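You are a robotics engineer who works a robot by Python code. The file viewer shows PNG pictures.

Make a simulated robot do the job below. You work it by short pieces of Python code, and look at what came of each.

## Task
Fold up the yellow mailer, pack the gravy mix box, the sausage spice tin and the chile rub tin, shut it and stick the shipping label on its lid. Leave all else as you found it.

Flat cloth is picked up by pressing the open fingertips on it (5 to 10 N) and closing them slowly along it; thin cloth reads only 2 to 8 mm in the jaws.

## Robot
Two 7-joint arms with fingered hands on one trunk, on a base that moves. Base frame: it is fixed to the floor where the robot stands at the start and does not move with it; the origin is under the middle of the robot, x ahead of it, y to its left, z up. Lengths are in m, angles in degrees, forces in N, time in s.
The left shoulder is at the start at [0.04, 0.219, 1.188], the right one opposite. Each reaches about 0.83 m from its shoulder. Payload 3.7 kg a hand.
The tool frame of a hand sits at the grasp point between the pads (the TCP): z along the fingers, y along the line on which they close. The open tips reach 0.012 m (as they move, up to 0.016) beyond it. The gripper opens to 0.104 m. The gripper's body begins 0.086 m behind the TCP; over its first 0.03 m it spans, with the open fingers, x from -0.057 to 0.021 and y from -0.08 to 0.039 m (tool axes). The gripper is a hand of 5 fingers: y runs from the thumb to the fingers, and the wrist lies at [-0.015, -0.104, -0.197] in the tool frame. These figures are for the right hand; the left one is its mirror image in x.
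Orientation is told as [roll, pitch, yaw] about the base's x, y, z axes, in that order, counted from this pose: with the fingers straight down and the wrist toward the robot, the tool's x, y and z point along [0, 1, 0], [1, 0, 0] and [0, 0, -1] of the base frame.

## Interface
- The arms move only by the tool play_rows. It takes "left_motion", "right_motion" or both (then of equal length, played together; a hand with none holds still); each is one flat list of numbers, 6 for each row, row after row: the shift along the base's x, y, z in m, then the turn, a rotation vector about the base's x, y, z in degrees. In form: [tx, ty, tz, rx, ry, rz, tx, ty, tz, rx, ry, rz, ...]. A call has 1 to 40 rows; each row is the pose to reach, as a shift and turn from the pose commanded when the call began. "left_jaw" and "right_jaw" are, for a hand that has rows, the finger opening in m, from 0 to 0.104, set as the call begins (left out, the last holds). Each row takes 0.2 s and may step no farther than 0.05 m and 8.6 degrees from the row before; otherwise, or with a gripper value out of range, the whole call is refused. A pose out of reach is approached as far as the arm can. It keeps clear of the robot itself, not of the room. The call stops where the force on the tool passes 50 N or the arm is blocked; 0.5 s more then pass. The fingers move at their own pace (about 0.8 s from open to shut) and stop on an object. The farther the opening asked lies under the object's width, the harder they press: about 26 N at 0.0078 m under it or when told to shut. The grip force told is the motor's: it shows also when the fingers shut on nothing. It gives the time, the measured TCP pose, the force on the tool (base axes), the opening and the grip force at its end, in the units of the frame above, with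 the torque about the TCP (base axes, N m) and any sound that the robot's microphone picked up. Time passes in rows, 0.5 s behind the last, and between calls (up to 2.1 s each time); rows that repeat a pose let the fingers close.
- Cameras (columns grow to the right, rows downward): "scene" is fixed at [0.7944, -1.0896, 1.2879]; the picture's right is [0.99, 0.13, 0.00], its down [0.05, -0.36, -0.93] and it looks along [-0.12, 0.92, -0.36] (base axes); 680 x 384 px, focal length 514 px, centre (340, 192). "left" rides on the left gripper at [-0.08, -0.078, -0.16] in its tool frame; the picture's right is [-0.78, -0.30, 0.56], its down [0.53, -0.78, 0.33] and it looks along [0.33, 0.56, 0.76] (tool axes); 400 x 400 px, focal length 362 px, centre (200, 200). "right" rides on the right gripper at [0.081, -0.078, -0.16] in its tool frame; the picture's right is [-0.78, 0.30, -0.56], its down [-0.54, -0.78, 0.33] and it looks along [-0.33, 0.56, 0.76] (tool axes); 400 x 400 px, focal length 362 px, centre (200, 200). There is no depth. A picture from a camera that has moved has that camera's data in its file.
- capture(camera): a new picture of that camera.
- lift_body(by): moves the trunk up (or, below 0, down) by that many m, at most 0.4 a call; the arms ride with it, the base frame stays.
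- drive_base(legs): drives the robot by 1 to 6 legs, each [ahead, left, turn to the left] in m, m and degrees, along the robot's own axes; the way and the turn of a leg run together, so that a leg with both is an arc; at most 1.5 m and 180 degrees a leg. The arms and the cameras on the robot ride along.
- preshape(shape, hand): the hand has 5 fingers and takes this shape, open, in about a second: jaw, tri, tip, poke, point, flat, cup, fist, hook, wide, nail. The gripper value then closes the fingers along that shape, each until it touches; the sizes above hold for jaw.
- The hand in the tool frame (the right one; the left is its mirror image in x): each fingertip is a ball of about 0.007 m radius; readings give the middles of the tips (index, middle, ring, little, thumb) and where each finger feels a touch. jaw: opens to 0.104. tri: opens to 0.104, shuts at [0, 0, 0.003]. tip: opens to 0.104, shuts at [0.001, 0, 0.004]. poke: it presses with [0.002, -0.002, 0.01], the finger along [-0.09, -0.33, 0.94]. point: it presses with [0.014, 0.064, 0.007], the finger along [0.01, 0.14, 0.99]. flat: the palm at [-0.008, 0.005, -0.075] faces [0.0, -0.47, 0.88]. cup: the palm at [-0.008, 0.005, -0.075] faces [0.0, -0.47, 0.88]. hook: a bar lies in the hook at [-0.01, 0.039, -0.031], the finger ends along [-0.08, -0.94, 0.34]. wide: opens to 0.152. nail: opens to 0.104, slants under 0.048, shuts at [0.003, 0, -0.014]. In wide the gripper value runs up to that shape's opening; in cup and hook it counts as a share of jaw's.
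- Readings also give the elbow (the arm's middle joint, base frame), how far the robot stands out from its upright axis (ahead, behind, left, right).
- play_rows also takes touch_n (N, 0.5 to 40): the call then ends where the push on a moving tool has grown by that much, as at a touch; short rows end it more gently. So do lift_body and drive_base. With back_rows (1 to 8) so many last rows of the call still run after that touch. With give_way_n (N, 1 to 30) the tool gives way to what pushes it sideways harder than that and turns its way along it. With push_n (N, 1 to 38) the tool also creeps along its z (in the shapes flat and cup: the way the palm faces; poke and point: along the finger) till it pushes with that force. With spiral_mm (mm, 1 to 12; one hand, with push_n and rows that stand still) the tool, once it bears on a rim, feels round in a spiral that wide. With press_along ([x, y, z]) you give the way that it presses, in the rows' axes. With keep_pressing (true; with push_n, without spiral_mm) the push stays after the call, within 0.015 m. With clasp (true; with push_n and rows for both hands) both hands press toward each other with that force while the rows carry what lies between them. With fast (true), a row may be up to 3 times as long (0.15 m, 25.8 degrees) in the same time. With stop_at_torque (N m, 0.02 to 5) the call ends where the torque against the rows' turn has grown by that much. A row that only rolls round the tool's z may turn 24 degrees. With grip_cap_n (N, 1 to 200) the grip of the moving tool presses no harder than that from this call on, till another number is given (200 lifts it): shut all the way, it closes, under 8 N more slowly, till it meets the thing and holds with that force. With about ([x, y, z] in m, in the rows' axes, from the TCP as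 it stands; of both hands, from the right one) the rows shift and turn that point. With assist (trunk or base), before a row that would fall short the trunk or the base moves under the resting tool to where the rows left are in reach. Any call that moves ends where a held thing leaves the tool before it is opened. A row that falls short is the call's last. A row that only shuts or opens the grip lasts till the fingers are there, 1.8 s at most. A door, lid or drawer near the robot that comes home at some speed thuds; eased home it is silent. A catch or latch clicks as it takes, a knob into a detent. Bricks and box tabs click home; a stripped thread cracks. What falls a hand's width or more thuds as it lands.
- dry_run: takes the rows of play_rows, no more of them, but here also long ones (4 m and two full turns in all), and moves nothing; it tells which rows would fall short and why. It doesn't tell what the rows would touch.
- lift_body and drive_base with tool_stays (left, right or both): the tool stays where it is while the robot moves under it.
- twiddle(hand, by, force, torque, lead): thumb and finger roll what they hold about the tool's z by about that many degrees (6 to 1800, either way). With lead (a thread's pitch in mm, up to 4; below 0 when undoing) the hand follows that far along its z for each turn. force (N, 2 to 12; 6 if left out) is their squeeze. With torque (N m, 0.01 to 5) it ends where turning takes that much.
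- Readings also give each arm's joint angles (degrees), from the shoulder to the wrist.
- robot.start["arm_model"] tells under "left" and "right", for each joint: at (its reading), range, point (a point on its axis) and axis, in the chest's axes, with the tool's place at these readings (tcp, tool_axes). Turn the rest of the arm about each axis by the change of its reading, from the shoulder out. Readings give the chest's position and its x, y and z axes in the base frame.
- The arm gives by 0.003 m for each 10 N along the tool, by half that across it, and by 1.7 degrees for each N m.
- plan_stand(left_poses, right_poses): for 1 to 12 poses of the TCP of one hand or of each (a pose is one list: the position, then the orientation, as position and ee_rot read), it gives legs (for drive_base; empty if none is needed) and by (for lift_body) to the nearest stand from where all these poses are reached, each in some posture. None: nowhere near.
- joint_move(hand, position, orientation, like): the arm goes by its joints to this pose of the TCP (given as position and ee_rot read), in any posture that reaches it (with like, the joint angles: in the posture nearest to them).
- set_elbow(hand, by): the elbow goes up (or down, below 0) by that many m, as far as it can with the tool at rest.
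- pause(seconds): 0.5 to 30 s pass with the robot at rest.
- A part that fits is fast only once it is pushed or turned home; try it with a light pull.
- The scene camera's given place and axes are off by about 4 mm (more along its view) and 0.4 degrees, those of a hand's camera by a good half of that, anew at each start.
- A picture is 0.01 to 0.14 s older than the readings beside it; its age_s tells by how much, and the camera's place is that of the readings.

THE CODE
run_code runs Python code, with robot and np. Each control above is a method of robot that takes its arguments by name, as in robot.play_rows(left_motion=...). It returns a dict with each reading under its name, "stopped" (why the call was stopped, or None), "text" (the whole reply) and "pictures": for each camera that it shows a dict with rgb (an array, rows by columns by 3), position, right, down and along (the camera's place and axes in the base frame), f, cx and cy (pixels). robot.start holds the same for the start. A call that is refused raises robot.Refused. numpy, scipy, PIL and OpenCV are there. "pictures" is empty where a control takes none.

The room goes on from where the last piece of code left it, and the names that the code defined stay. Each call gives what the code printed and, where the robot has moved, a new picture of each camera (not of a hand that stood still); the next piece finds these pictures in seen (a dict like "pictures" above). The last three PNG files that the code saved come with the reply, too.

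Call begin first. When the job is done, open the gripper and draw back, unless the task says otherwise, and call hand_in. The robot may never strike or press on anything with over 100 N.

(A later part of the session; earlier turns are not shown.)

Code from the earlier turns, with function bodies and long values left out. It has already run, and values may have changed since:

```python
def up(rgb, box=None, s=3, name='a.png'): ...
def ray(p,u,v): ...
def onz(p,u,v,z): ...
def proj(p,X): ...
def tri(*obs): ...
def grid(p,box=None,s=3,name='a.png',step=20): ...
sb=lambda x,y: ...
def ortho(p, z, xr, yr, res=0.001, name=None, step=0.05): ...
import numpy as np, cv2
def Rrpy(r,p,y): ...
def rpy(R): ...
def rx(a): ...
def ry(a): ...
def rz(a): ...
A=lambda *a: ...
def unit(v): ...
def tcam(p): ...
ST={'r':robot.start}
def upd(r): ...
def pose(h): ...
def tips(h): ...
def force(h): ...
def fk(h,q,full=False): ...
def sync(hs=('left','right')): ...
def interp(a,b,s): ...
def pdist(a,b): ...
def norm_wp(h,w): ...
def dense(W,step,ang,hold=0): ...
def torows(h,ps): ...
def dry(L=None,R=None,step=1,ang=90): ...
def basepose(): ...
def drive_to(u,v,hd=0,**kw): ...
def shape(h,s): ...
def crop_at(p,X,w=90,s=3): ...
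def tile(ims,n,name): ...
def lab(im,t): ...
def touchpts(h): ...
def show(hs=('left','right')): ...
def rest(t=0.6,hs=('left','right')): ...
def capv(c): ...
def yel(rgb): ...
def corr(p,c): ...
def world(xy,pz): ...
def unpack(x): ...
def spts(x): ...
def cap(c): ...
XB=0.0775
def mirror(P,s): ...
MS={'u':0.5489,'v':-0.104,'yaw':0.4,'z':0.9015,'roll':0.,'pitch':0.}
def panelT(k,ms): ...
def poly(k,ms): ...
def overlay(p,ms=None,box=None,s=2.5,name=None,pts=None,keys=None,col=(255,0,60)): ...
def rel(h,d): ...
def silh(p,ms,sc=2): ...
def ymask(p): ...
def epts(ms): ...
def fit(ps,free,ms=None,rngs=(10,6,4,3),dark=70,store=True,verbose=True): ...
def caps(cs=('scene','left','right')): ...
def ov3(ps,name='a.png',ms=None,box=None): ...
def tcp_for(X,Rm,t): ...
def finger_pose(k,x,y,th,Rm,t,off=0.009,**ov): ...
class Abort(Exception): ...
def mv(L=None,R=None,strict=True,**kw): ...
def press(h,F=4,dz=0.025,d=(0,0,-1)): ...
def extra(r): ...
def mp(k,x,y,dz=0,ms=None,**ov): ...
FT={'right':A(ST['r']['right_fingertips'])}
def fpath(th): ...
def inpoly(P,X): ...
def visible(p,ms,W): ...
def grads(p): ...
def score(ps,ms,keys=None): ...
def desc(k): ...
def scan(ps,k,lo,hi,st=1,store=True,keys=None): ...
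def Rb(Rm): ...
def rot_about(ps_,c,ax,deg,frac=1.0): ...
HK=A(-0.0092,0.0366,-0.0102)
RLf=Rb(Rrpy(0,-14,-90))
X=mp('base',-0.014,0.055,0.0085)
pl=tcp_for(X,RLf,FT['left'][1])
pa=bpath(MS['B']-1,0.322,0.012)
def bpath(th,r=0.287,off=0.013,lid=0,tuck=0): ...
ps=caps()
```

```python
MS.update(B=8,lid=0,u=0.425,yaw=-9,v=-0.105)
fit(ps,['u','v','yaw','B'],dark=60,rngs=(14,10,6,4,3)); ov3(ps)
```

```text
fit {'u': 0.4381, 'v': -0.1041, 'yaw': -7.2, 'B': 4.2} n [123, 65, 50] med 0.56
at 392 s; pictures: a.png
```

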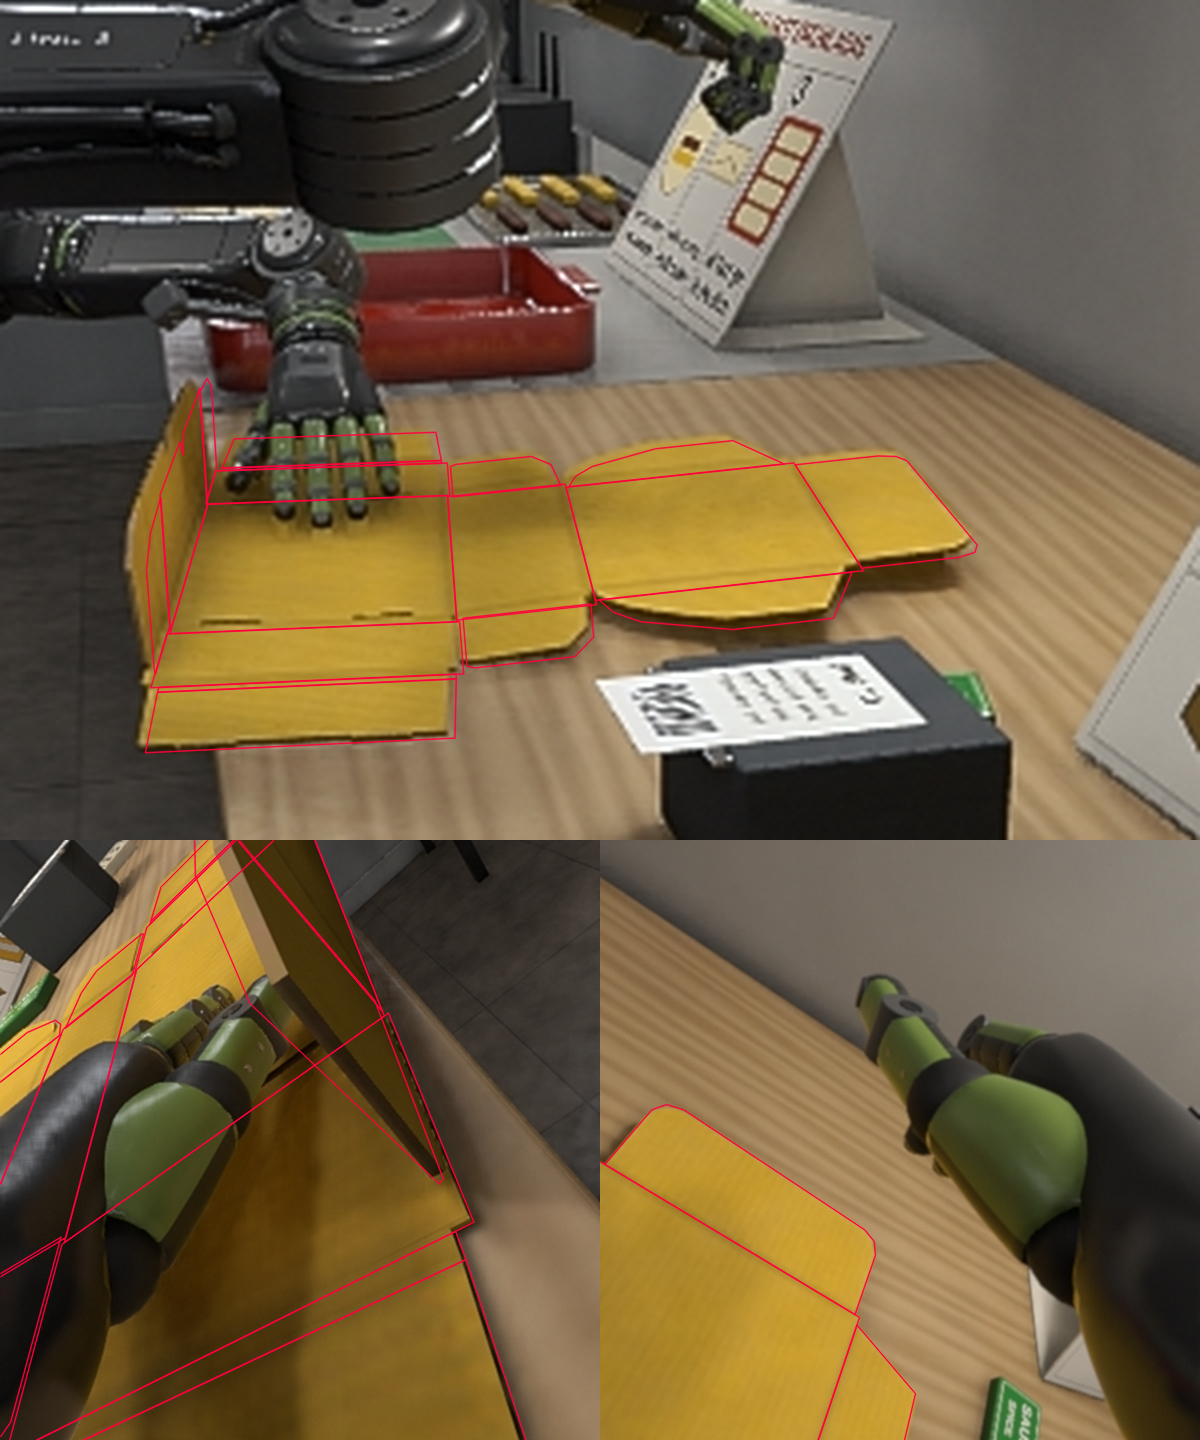

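```python
MS['F']=84
fit(ps,['u','v','yaw','B','lid','tuck','F'],dark=60,rngs=(5,4,3)); ov3(ps); print(mp('tuck',0.3775,-0.08),mp('tuck',0.3775,0.08))
```

```text
fit {'u': 0.4383, 'v': -0.1042, 'yaw': -7.1, 'B': 7.6, 'lid': -4.5, 'tuck': -0.8, 'F': 82.1} n [129, 70, 50] med 0.3
[ 0.802  -0.2304  0.9227] [ 0.8218 -0.0716  0.9227]
at 392 s; pictures: a.png
```

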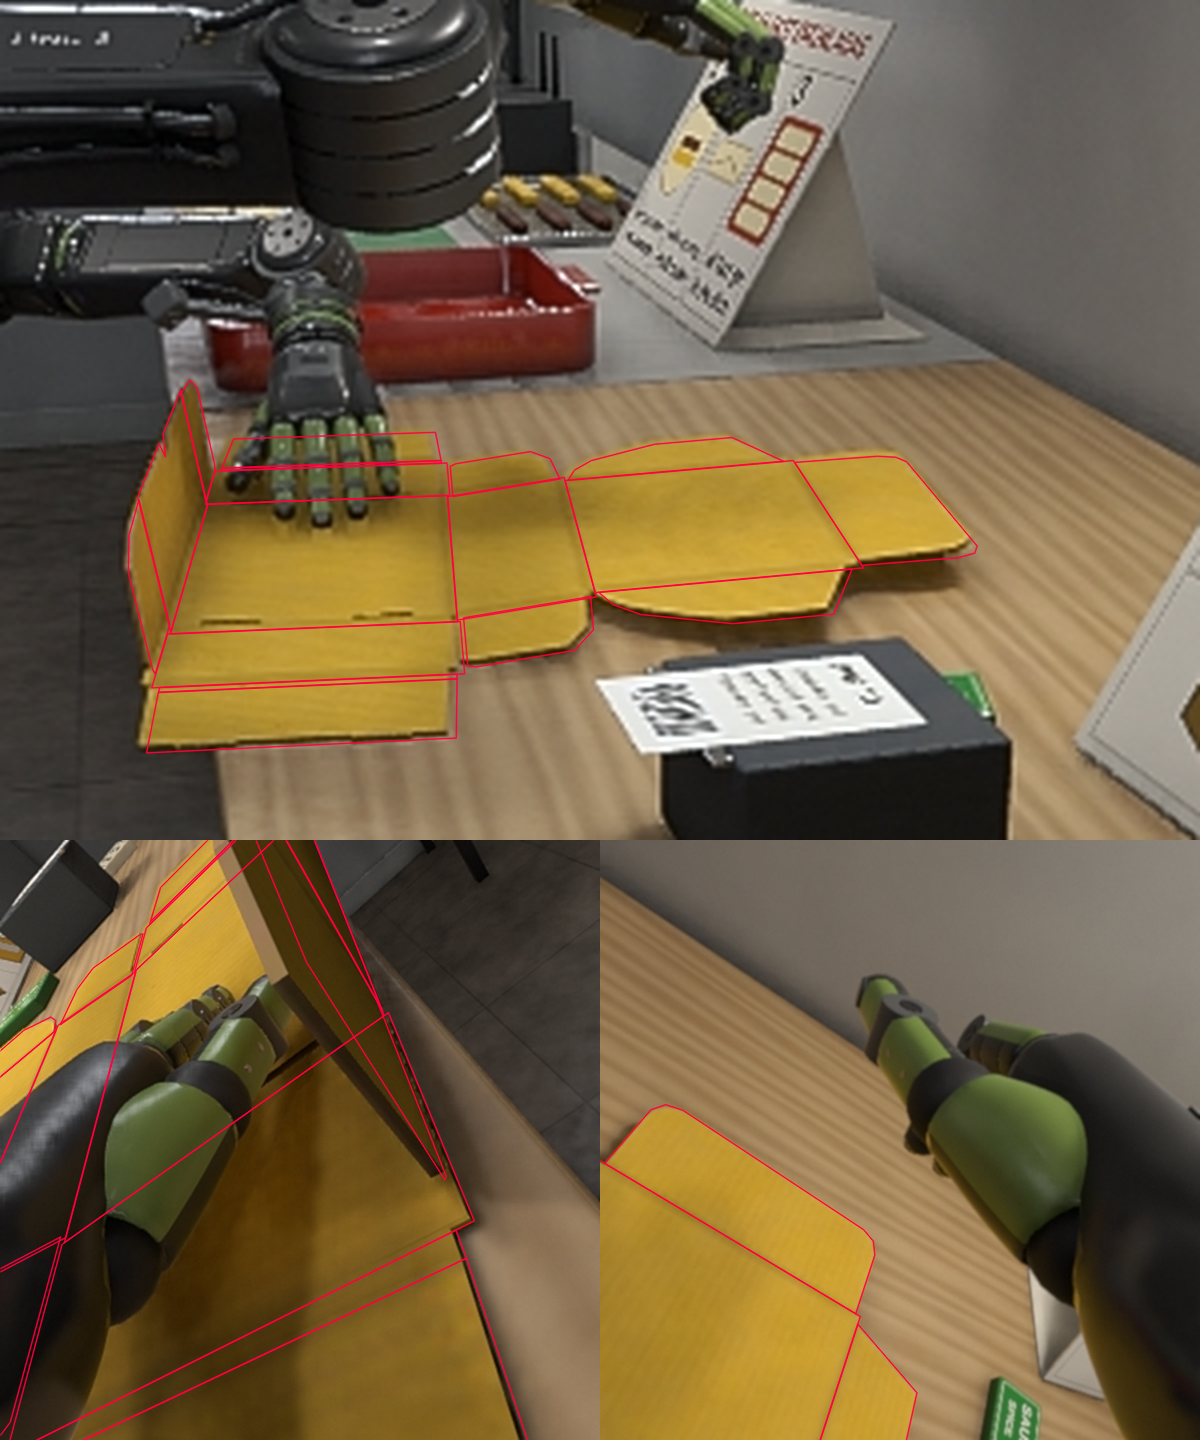

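```python
YH=-0.083
def bpath(th,r=0.285,off=0.012,lid=0,tuck=0):
    pit=np.interp(th,[10,50,90,135],[3,-8,-22,-30])
    X=mp('tuck',XB+r,YH,-off,B=th,lid=lid,tuck=tuck); Rm=Rb(Rrpy(0,pit,0)); return (tcp_for(X,Rm,HK),Rm)
Rm=Rb(Rrpy(0,3,0)); X=mp('tuck',0.398,YH); X[2]=0.9115; pa=tcp_for(X,Rm,HK)
mv(R=[(pa+A(-0.03,0,0.12),Rm),(pa+A(0,0,0.04),Rm)]); sync('right'); mv(R=pa+A(0,0,0.006),step=0.01); sync('right'); mv(R=pa,step=0.003,hold=1); print(tips('right'))
X=mp('tuck',0.3625,YH); X[2]=0.9115
r=mv(R=tcp_for(X,Rm,HK),step=0.004,touch_n=2.5)
if not r['stopped']:
    mv(R=[bpath(t) for t in (7,11,15,20)],step=0.01,hold=2); show('left')
ps=caps(); ov3(ps,ms={**MS,'B':18,'lid':2})
```

```text
R p [ 0.7856 -0.2208  0.9458] rpy [-0.2  3.  -7.3] F [0.3 0.3 0.3] w 0.0399 gf 0.0 hook q [77, 27, -72, 61, 48, -72, 50] touch None
R p [ 0.783  -0.2229  0.909 ] rpy [-0.3  2.9 -7.2] F [-0.3  1.2 -0.7] w 0.0399 gf 0.0 hook q [74, 27, -72, 60, 46, -68, 51] touch None
R p [ 0.7882 -0.223   0.9043] rpy [-0.3  2.9 -7.2] F [-0.2  0.1 -0.4] w 0.0399 gf 0.0 hook q [73, 26, -72, 58, 46, -68, 50] touch None
[[ 0.8229 -0.2194  0.9198]
 [ 0.8238 -0.2367  0.9127]
 [ 0.8157 -0.2563  0.9182]
 [ 0.8051 -0.2717  0.9336]
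 [ 0.8452 -0.18    0.9436]]
R p [ 0.7537 -0.2188  0.9046] rpy [-0.4  2.9 -7.2] F [ 0.8 -0.4  0.5] w 0.0399 gf 0.1 hook q [71, 31, -72, 71, 44, -72, 57] touch [[0.8011, -0.2151, 0.9335], None, None, None, None]
R p [ 0.7416 -0.2151  0.9775] rpy [ 0.   0.4 -7.3] F [-0.1 -0.6 -0.4] w 0.0399 gf 0.0 hook q [76, 34, -70, 80, 45, -80, 59] touch [[0.7743, -0.2113, 1.0001], None, None, None, None]
L p [0.4431 0.0428 0.86  ] rpy [  0.6 -15.5 -94.5] F [-2.  -0.6  9.8] w 0.0001 gf 0.0 flat q [38, 43, -51, 101, 102, -69, -67] touch [None, [0.447, -0.0542, 0.9037], None, None, None]
at 401 s; pictures: scene, right, a.png
```

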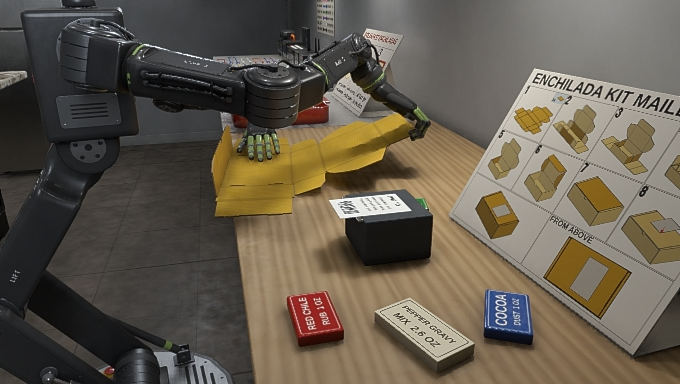

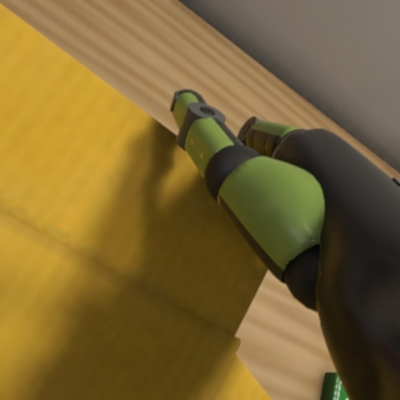

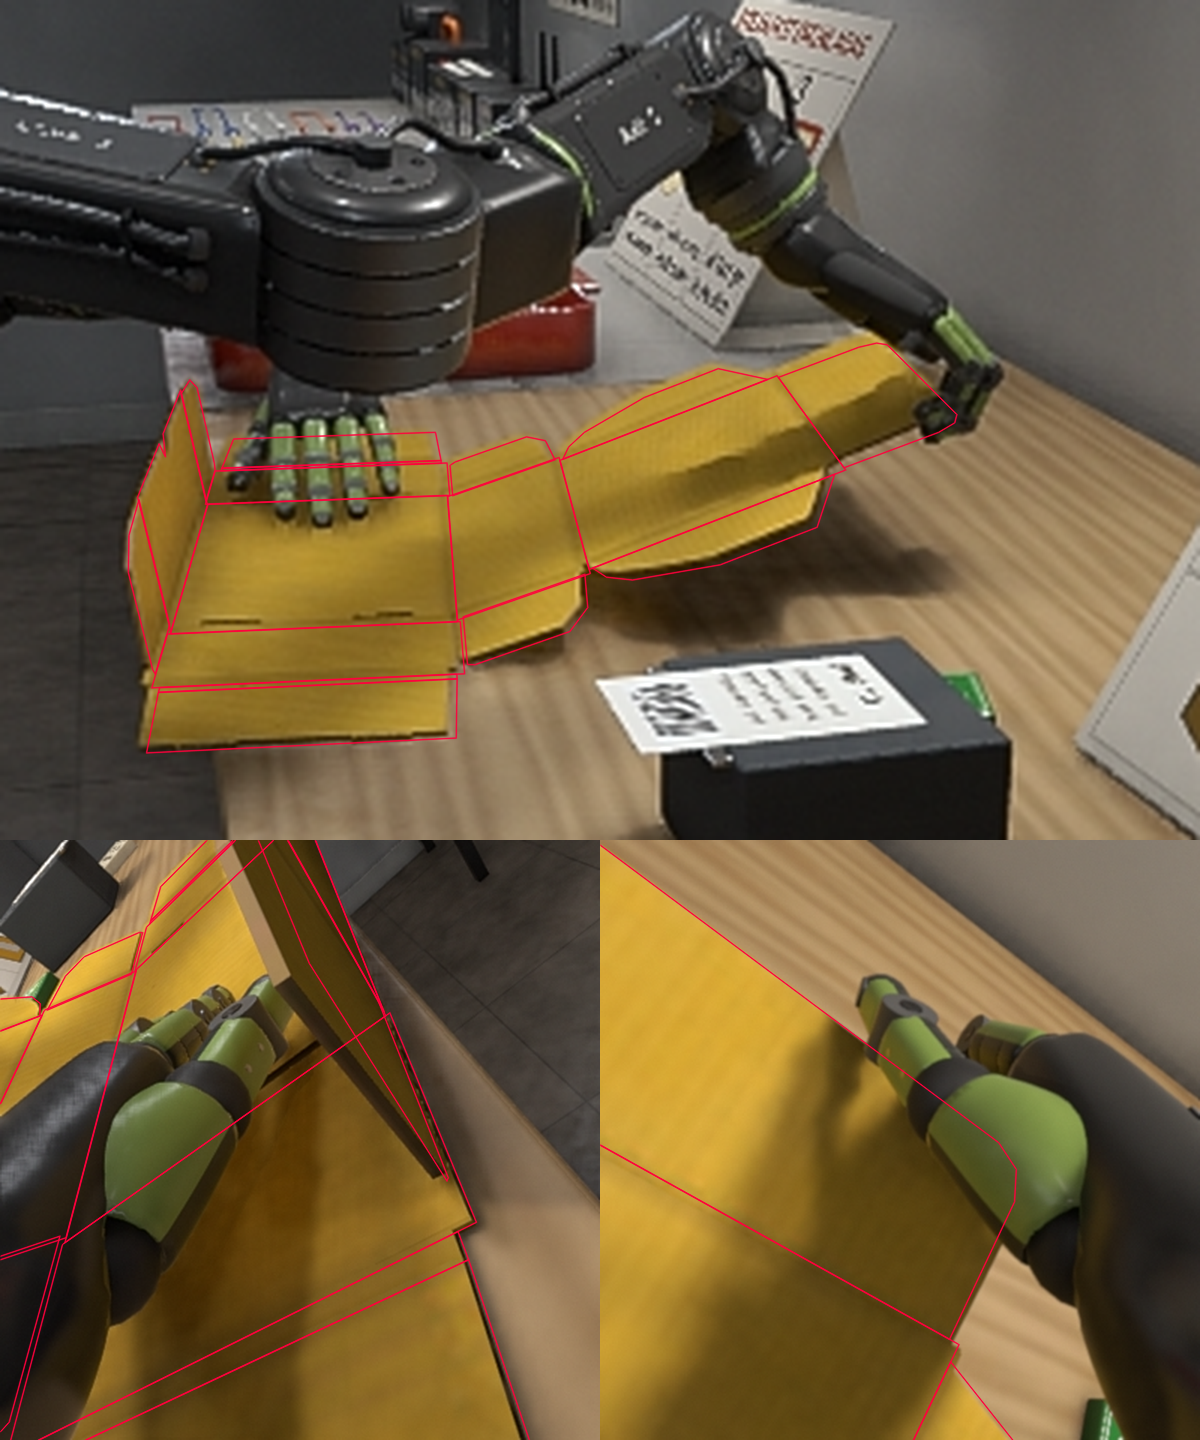

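```python
for a,b in ((20,40),(40,58),(58,74)):
    mv(R=[bpath(t,r=np.interp(t,[20,60],[0.285,0.279]),off=0.011) for t in np.linspace(a,b,5)[1:]],step=0.015,hold=2); show('left')
    if not touchpts('right'): break
ps=caps(); MS.update(B=66,lid=10,tuck=3); fit(ps,['B','lid','tuck'],dark=0); ov3(ps,box=(180,0,480,240))
```

```text
R p [ 0.6942 -0.2109  1.0617] rpy [ 0.3 -4.9 -7.4] F [ 0.3 -0.4 -0.6] w 0.0399 gf 0.1 hook q [82, 38, -68, 97, 46, -91, 65] touch [[0.7219, -0.2054, 1.0849], None, [0.7158, -0.2419, 1.0834], None, None]
L p [0.4442 0.0429 0.8596] rpy [  0.7 -15.8 -94.4] F [-1.9 -0.  10.3] w 0.0001 gf 0.0 flat q [38, 43, -51, 101, 102, -69, -67] touch [None, [0.4472, -0.0545, 0.9025], None, None, None]
R p [ 0.6301 -0.2043  1.1147] rpy [  0.3 -10.6  -7.2] F [ 0.6  0.5 -0.7] w 0.0399 gf 0.0 hook q [88, 41, -66, 113, 48, -102, 73] touch [None, None, [0.648, -0.2363, 1.138], None, None]
L p [0.4442 0.0426 0.8595] rpy [  0.5 -15.8 -94.4] F [-1.6  0.1 10.1] w 0.0001 gf 0.1 flat q [39, 43, -50, 101, 102, -69, -66] touch [None, [0.4476, -0.0543, 0.9031], None, None, None]
R p [ 0.5626 -0.1934  1.1464] rpy [  0.  -16.1  -7. ] F [ 0.8 -0.5 -0.4] w 0.0399 gf 0.1 hook q [100, 42, -74, 128, 55, -108, 87] touch [None, None, [0.5792, -0.2229, 1.1721], None, None]
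L p [0.4443 0.043  0.8593] rpy [  0.6 -15.8 -94.4] F [-1.4 -0.   9.7] w 0.0001 gf 0.1 flat q [38, 43, -51, 101, 102, -69, -67] touch [None, [0.4475, -0.0545, 0.9028], None, None, None]
fit {'B': 66.1, 'lid': 12.3, 'tuck': 5.5} n [201, 86, 19] med 0.62
at 408 s; pictures: scene, right, a.png
```

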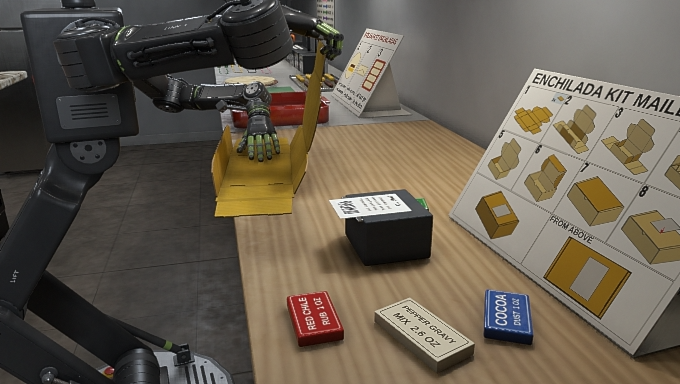

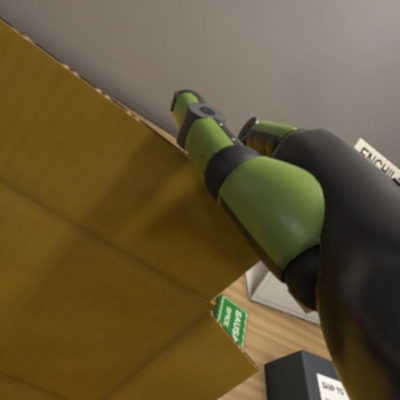

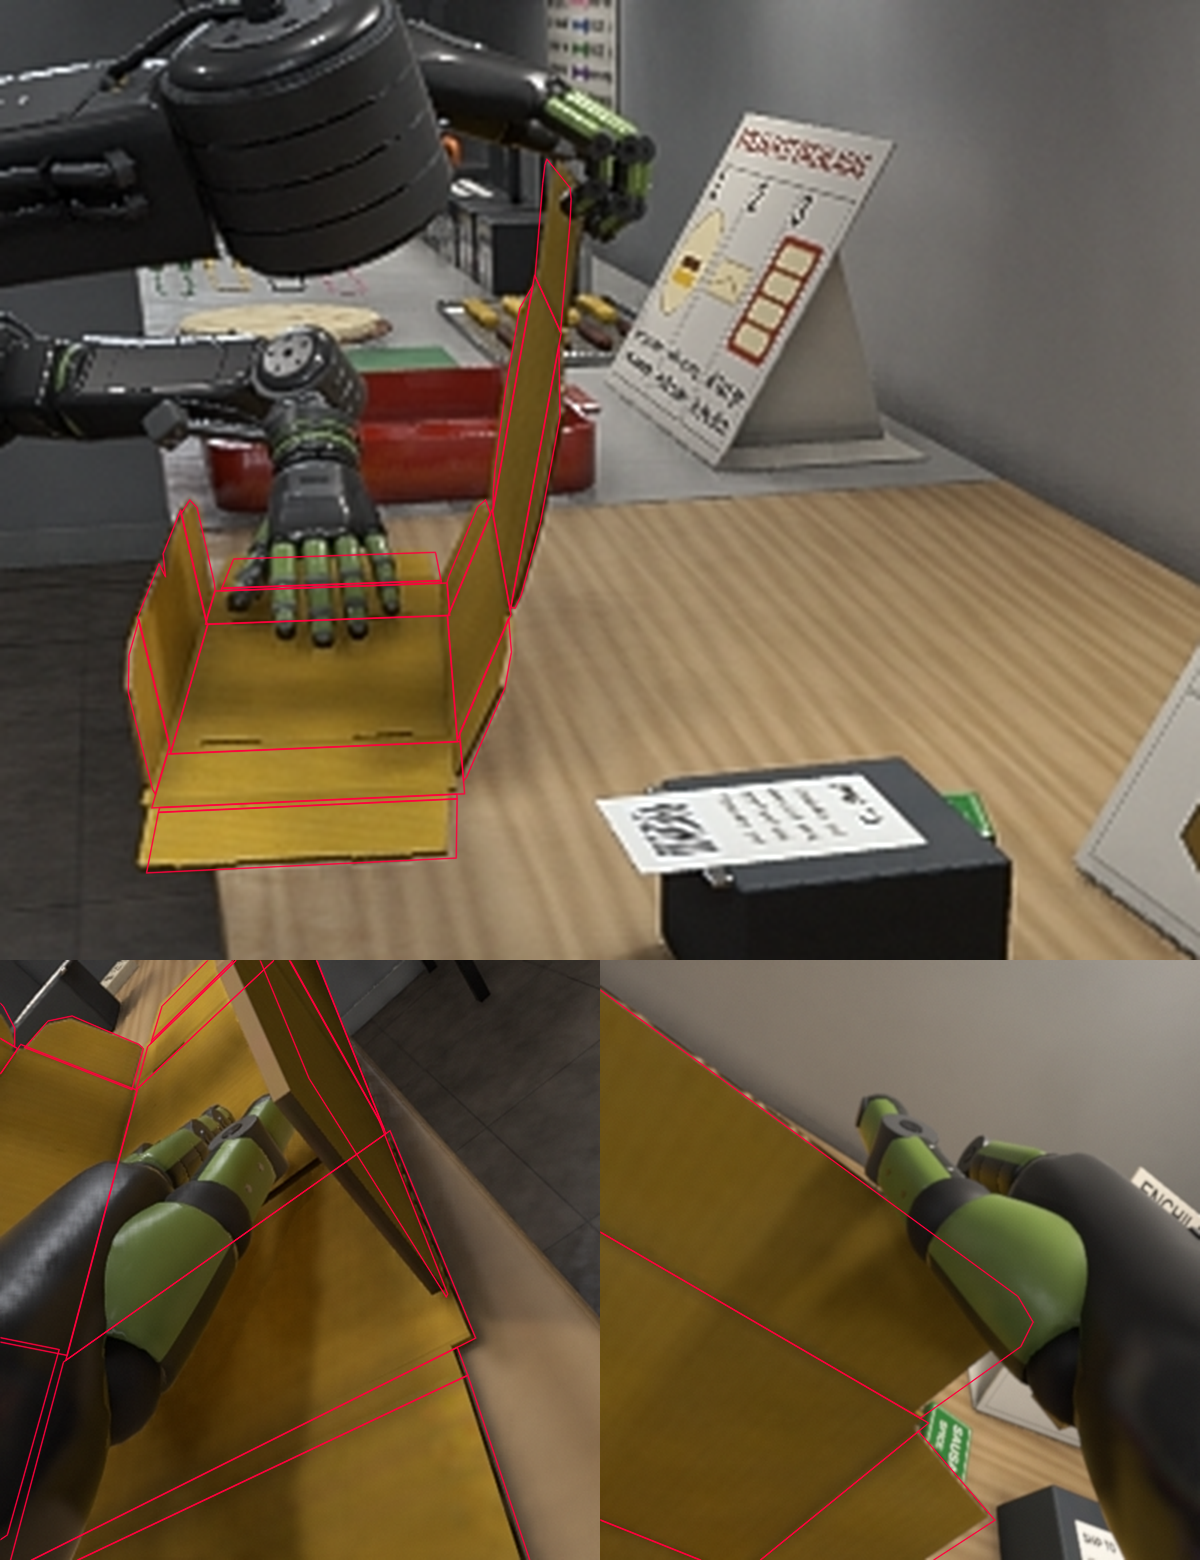

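```python
mv(R=[bpath(t,r=0.279,off=0.011) for t in (68,62,56,50,44,40)],step=0.015,hold=1)
sync('left'); mv(L=rel('left',(0,0,0.02)),step=0.008)
r=upd(robot.drive_base(legs=[[-0.17,0.024,0.]],tool_stays='both')); sync(); print(basepose(),r['stopped'],extra(r)); show()
ps=caps(); MS.update(B=42,lid=-2,tuck=0); fit(ps,['u','v','yaw','B','lid','F'],dark=30); ov3(ps,box=(180,0,480,240))
```

```text
R p [ 0.691  -0.2106  1.0609] rpy [-0.  -5.2 -7.2] F [ 0.5 -0.5 -0.2] w 0.0399 gf 0.0 hook q [93, 41, -82, 97, 54, -86, 71] touch [None, None, [0.7117, -0.2414, 1.0853], None, None]
L p [0.4427 0.0441 0.8735] rpy [  0.2 -14.2 -94.1] F [ 0.1 -0.   2.9] w 0.0001 gf 0.1 flat q [41, 44, -50, 104, 102, -70, -62] touch [None, [0.4475, -0.0485, 0.9017], None, None, None]
(array([-0.0927, -0.0977,  0.    ]), 8.2) None []
L p [0.4432 0.0445 0.8743] rpy [  0.1 -13.7 -94. ] F [ 0.7  1.2 -0.3] w 0.0001 gf 0.1 flat q [61, 18, -53, 50, 102, -83, -83] touch None
R p [ 0.6923 -0.2099  1.0599] rpy [-0.  -5.2 -7.2] F [ 0.   1.5 -1. ] w 0.0399 gf 0.0 hook q [93, 13, -77, 31, 56, -64, 37] touch None
fit {'u': 0.4334, 'v': -0.1008, 'yaw': -8.1, 'B': 38.2, 'lid': 2.5, 'F': 84.8} n [187, 82, 21] med 0.4
at 417 s; pictures: scene, right, left, a.png
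```

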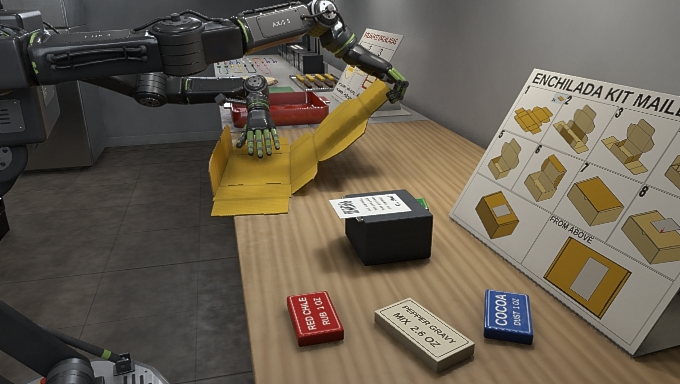

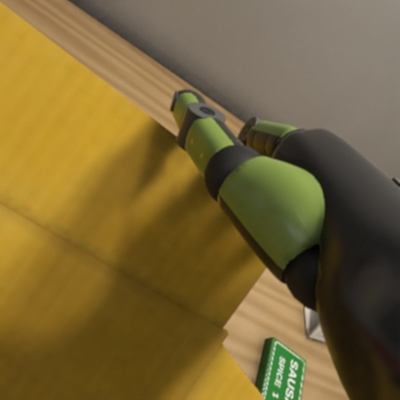

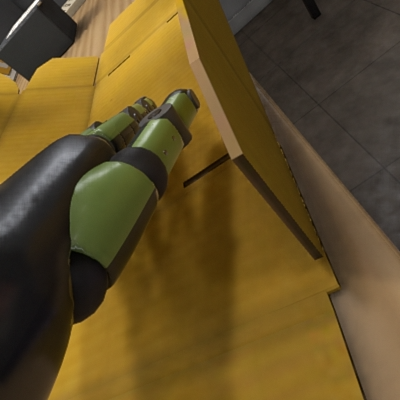

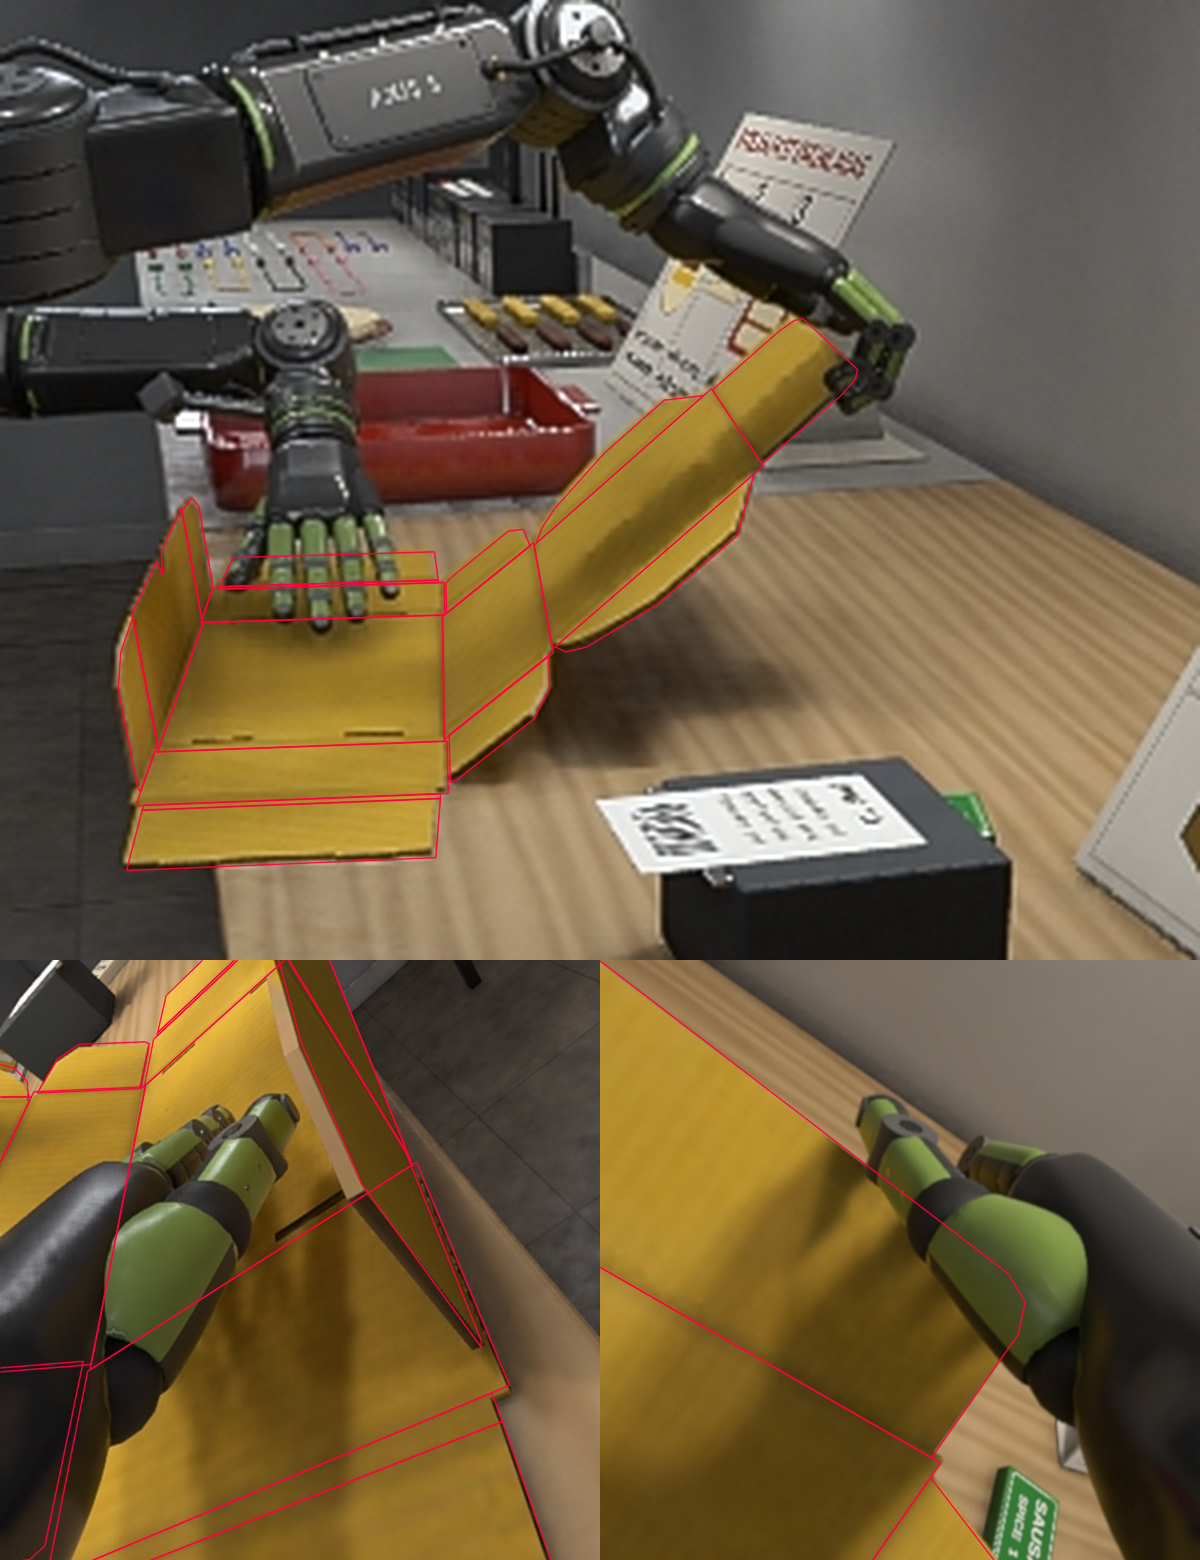

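```python
RLf=Rb(Rrpy(0,-15,-88)); X=mp('base',-0.010,0.06,0.0085); pl=tcp_for(X,RLf,FT['left'][1])
mv(L=(pl+A(0,0,0.010),RLf),step=0.008); press('left',9)
def bpath(th,r=0.276,off=0.012):
    lid=np.interp(th,[38,62],[2,12]); tuck=np.interp(th,[38,62],[0,5])
    pit=np.interp(th,[38,70,120],[-5,-17,-28])
    X=mp('tuck',XB+r,YH,-off,B=th,lid=lid,tuck=tuck); Rm=Rb(Rrpy(0,pit,np.interp(th,[70,120],[0,10]))); return (tcp_for(X,Rm,HK),Rm)
mv(R=[bpath(t) for t in np.linspace(39,74,8)],step=0.015,hold=1); show('left')
r=upd(robot.drive_base(legs=[[-0.01,0.0,-18.]],tool_stays='both')); print(basepose(),r['stopped'],extra(r)); show()
dry(R=[bpath(t) for t in (85,100,110,120,125)])
ps=caps(); MS.update(B=74,lid=12,tuck=5); fit(ps,['u','v','yaw','B','lid','tuck'],dark=30); ov3(ps,box=(180,0,480,240))
```

```text
L p [0.4305 0.0598 0.8728] rpy [ -0.3 -15.2 -96. ] F [ 0.   0.3 -0.1] w 0.0001 gf 0.1 flat q [60, 20, -52, 51, 104, -86, -85] touch None
L p [0.4314 0.0574 0.8578] rpy [  0.5 -16.7 -96.3] F [ 0.4 -0.9  8.6] w 0.0001 gf 0.0 flat q [59, 19, -51, 48, 104, -85, -89] touch [None, [0.4314, -0.0395, 0.9027], [0.4545, -0.0321, 0.9033], None, None]
R p [ 0.5095 -0.1859  1.1538] rpy [  0.3 -17.8  -7.5] F [1.1 0.7 0. ] w 0.0399 gf 0.0 hook q [99, 38, -78, 104, 46, -94, 74] touch [None, None, [0.5241, -0.2157, 1.177], None, None]
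L p [0.4312 0.057  0.8582] rpy [  0.6 -17.  -96.5] F [-0.6 -0.6 10.2] w 0.0001 gf 0.1 flat q [59, 19, -51, 47, 104, -85, -89] touch [None, [0.4316, -0.0392, 0.9036], None, None, None]
(array([-0.1007, -0.1006,  0.    ]), -10.000000000000002) None []
L p [0.4317 0.0554 0.8579] rpy [  0.7 -17.  -96.6] F [-0.6  0.6 10.5] w 0.0001 gf 0.1 flat q [43, 46, -41, 70, 111, -78, -82] touch [None, [0.4305, -0.0412, 0.9026], None, None, None]
R p [ 0.5084 -0.1845  1.153 ] rpy [  0.  -17.5  -7.6] F [ 0.6  0.5 -0.3] w 0.04 gf 0.1 hook q [98, 12, -78, 83, 46, -82, 66] touch [None, None, [0.5244, -0.214, 1.1771], None, None]
every row is in reach
right fingertips at the last pose, as now bent (base frame): [[0.341, -0.031, 1.11], [0.353, -0.045, 1.107], [0.353, -0.064, 1.108], [0.346, -0.088, 1.117], [0.326, 0.007, 1.14]]
fit {'u': 0.4346, 'v': -0.0998, 'yaw': -8.4, 'B': 77.9, 'lid': 9.0, 'tuck': 2.8} n [199, 92, 40] med 0.55
at 434 s; pictures: scene, right, left, a.png
```

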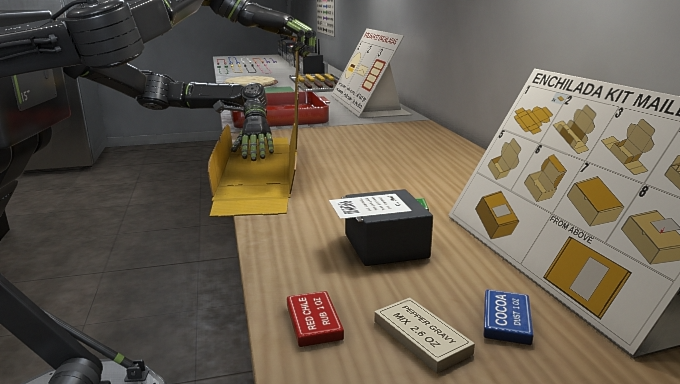

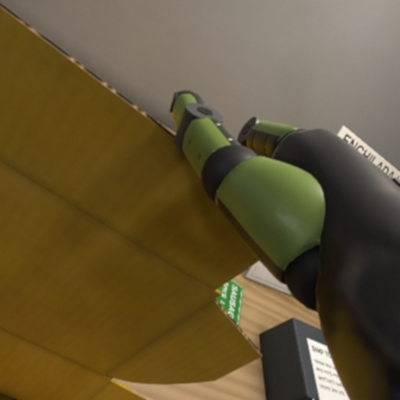

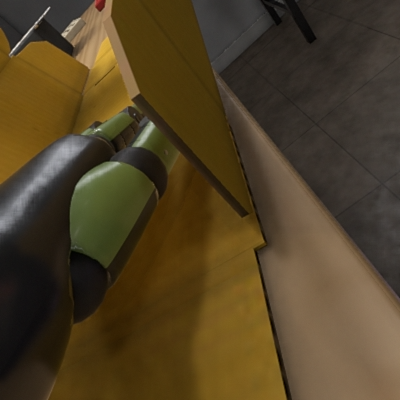

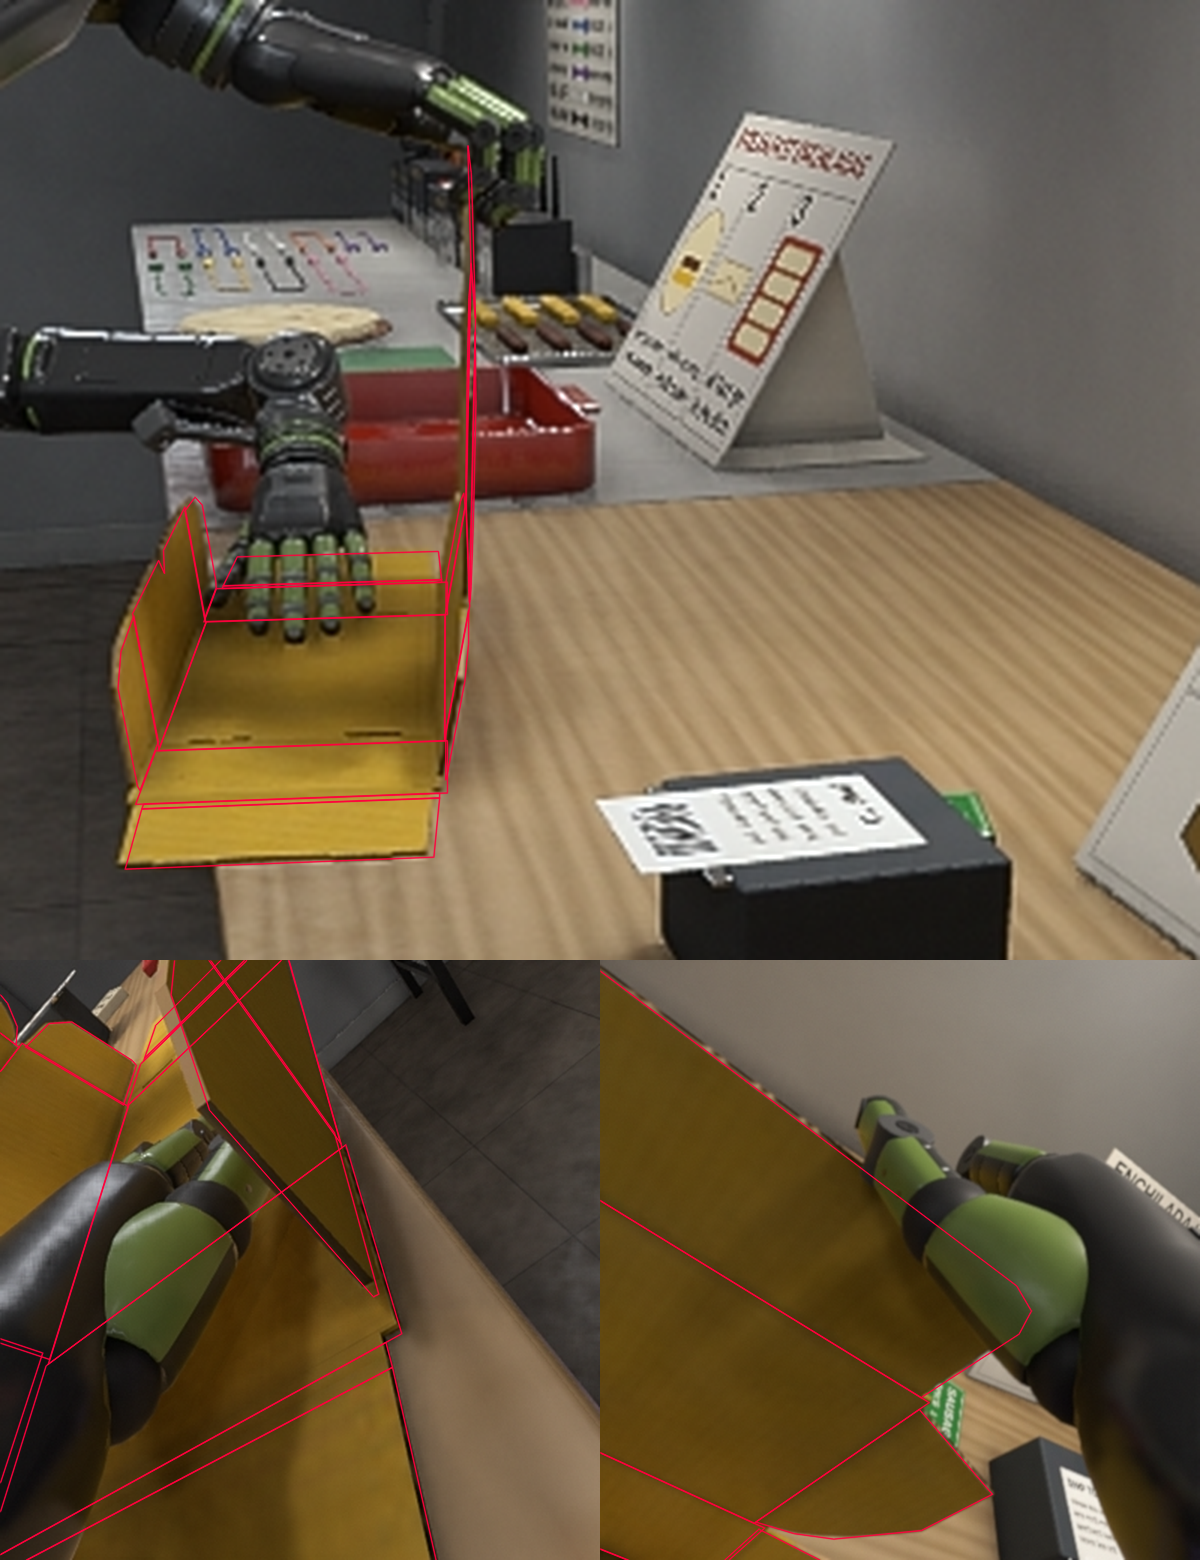

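```python
for a,b in ((74,92),(92,106),(106,116)):
    mv(R=[bpath(t,r=0.278) for t in np.linspace(a,b,4)[1:]],step=0.015,hold=2); show('left')
    if not touchpts('right') or np.linalg.norm(force('right'))>4: break
ps=caps(); MS.update(B=b+4,lid=9,tuck=3); fit(ps,['u','v','yaw','B','lid','tuck'],dark=0); ov3(ps,box=(150,0,450,240))
```

```text
R p [ 0.424  -0.1765  1.1549] rpy [  0.1 -21.6  -4.3] F [ 0.3 -0.1  0.3] w 0.04 gf 0.1 hook q [98, 19, -77, 107, 43, -92, 77] touch [[0.4431, -0.1684, 1.1812], None, None, None, None]
L p [0.4311 0.0546 0.8579] rpy [  0.7 -17.6 -96.5] F [-0.4  0.4  3.2] w 0.0001 gf 0.0 flat q [43, 46, -40, 70, 111, -78, -83] touch [None, [0.4303, -0.0413, 0.903], None, None, None]
R p [ 0.3586 -0.1693  1.1331] rpy [ -0.2 -24.4  -1.6] F [ 0.4  0.1 -0. ] w 0.0402 gf 0.0 hook q [97, 21, -79, 124, 41, -98, 86] touch [[0.3767, -0.1614, 1.1582], None, None, None, None]
L p [0.4312 0.055  0.8575] rpy [  0.8 -17.2 -96.8] F [-0.3 -0.6  1.5] w 0.0001 gf 0.1 flat q [43, 46, -40, 70, 111, -78, -82] touch [None, [0.4308, -0.0414, 0.9023], None, None, None]
R p [ 0.3191 -0.1629  1.1101] rpy [  0.4 -26.9   0.3] F [ 0.5 -0.1  0.3] w 0.0396 gf 0.1 hook q [94, 21, -81, 134, 36, -103, 91] touch [[0.3362, -0.1536, 1.1356], None, None, None, None]
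L p [0.4312 0.0549 0.8575] rpy [  0.8 -17.3 -96.7] F [ 0.2 -0.5  2.1] w 0.0001 gf 0.1 flat q [43, 46, -40, 70, 111, -78, -82] touch [None, [0.4295, -0.04, 0.9019], None, None, None]
fit {'u': 0.4287, 'v': -0.1009, 'yaw': -11.9, 'B': 117.5, 'lid': 9.5, 'tuck': 3.7} n [237, 73, 53] med 0.58
at 440 s; pictures: scene, right, a.png
```

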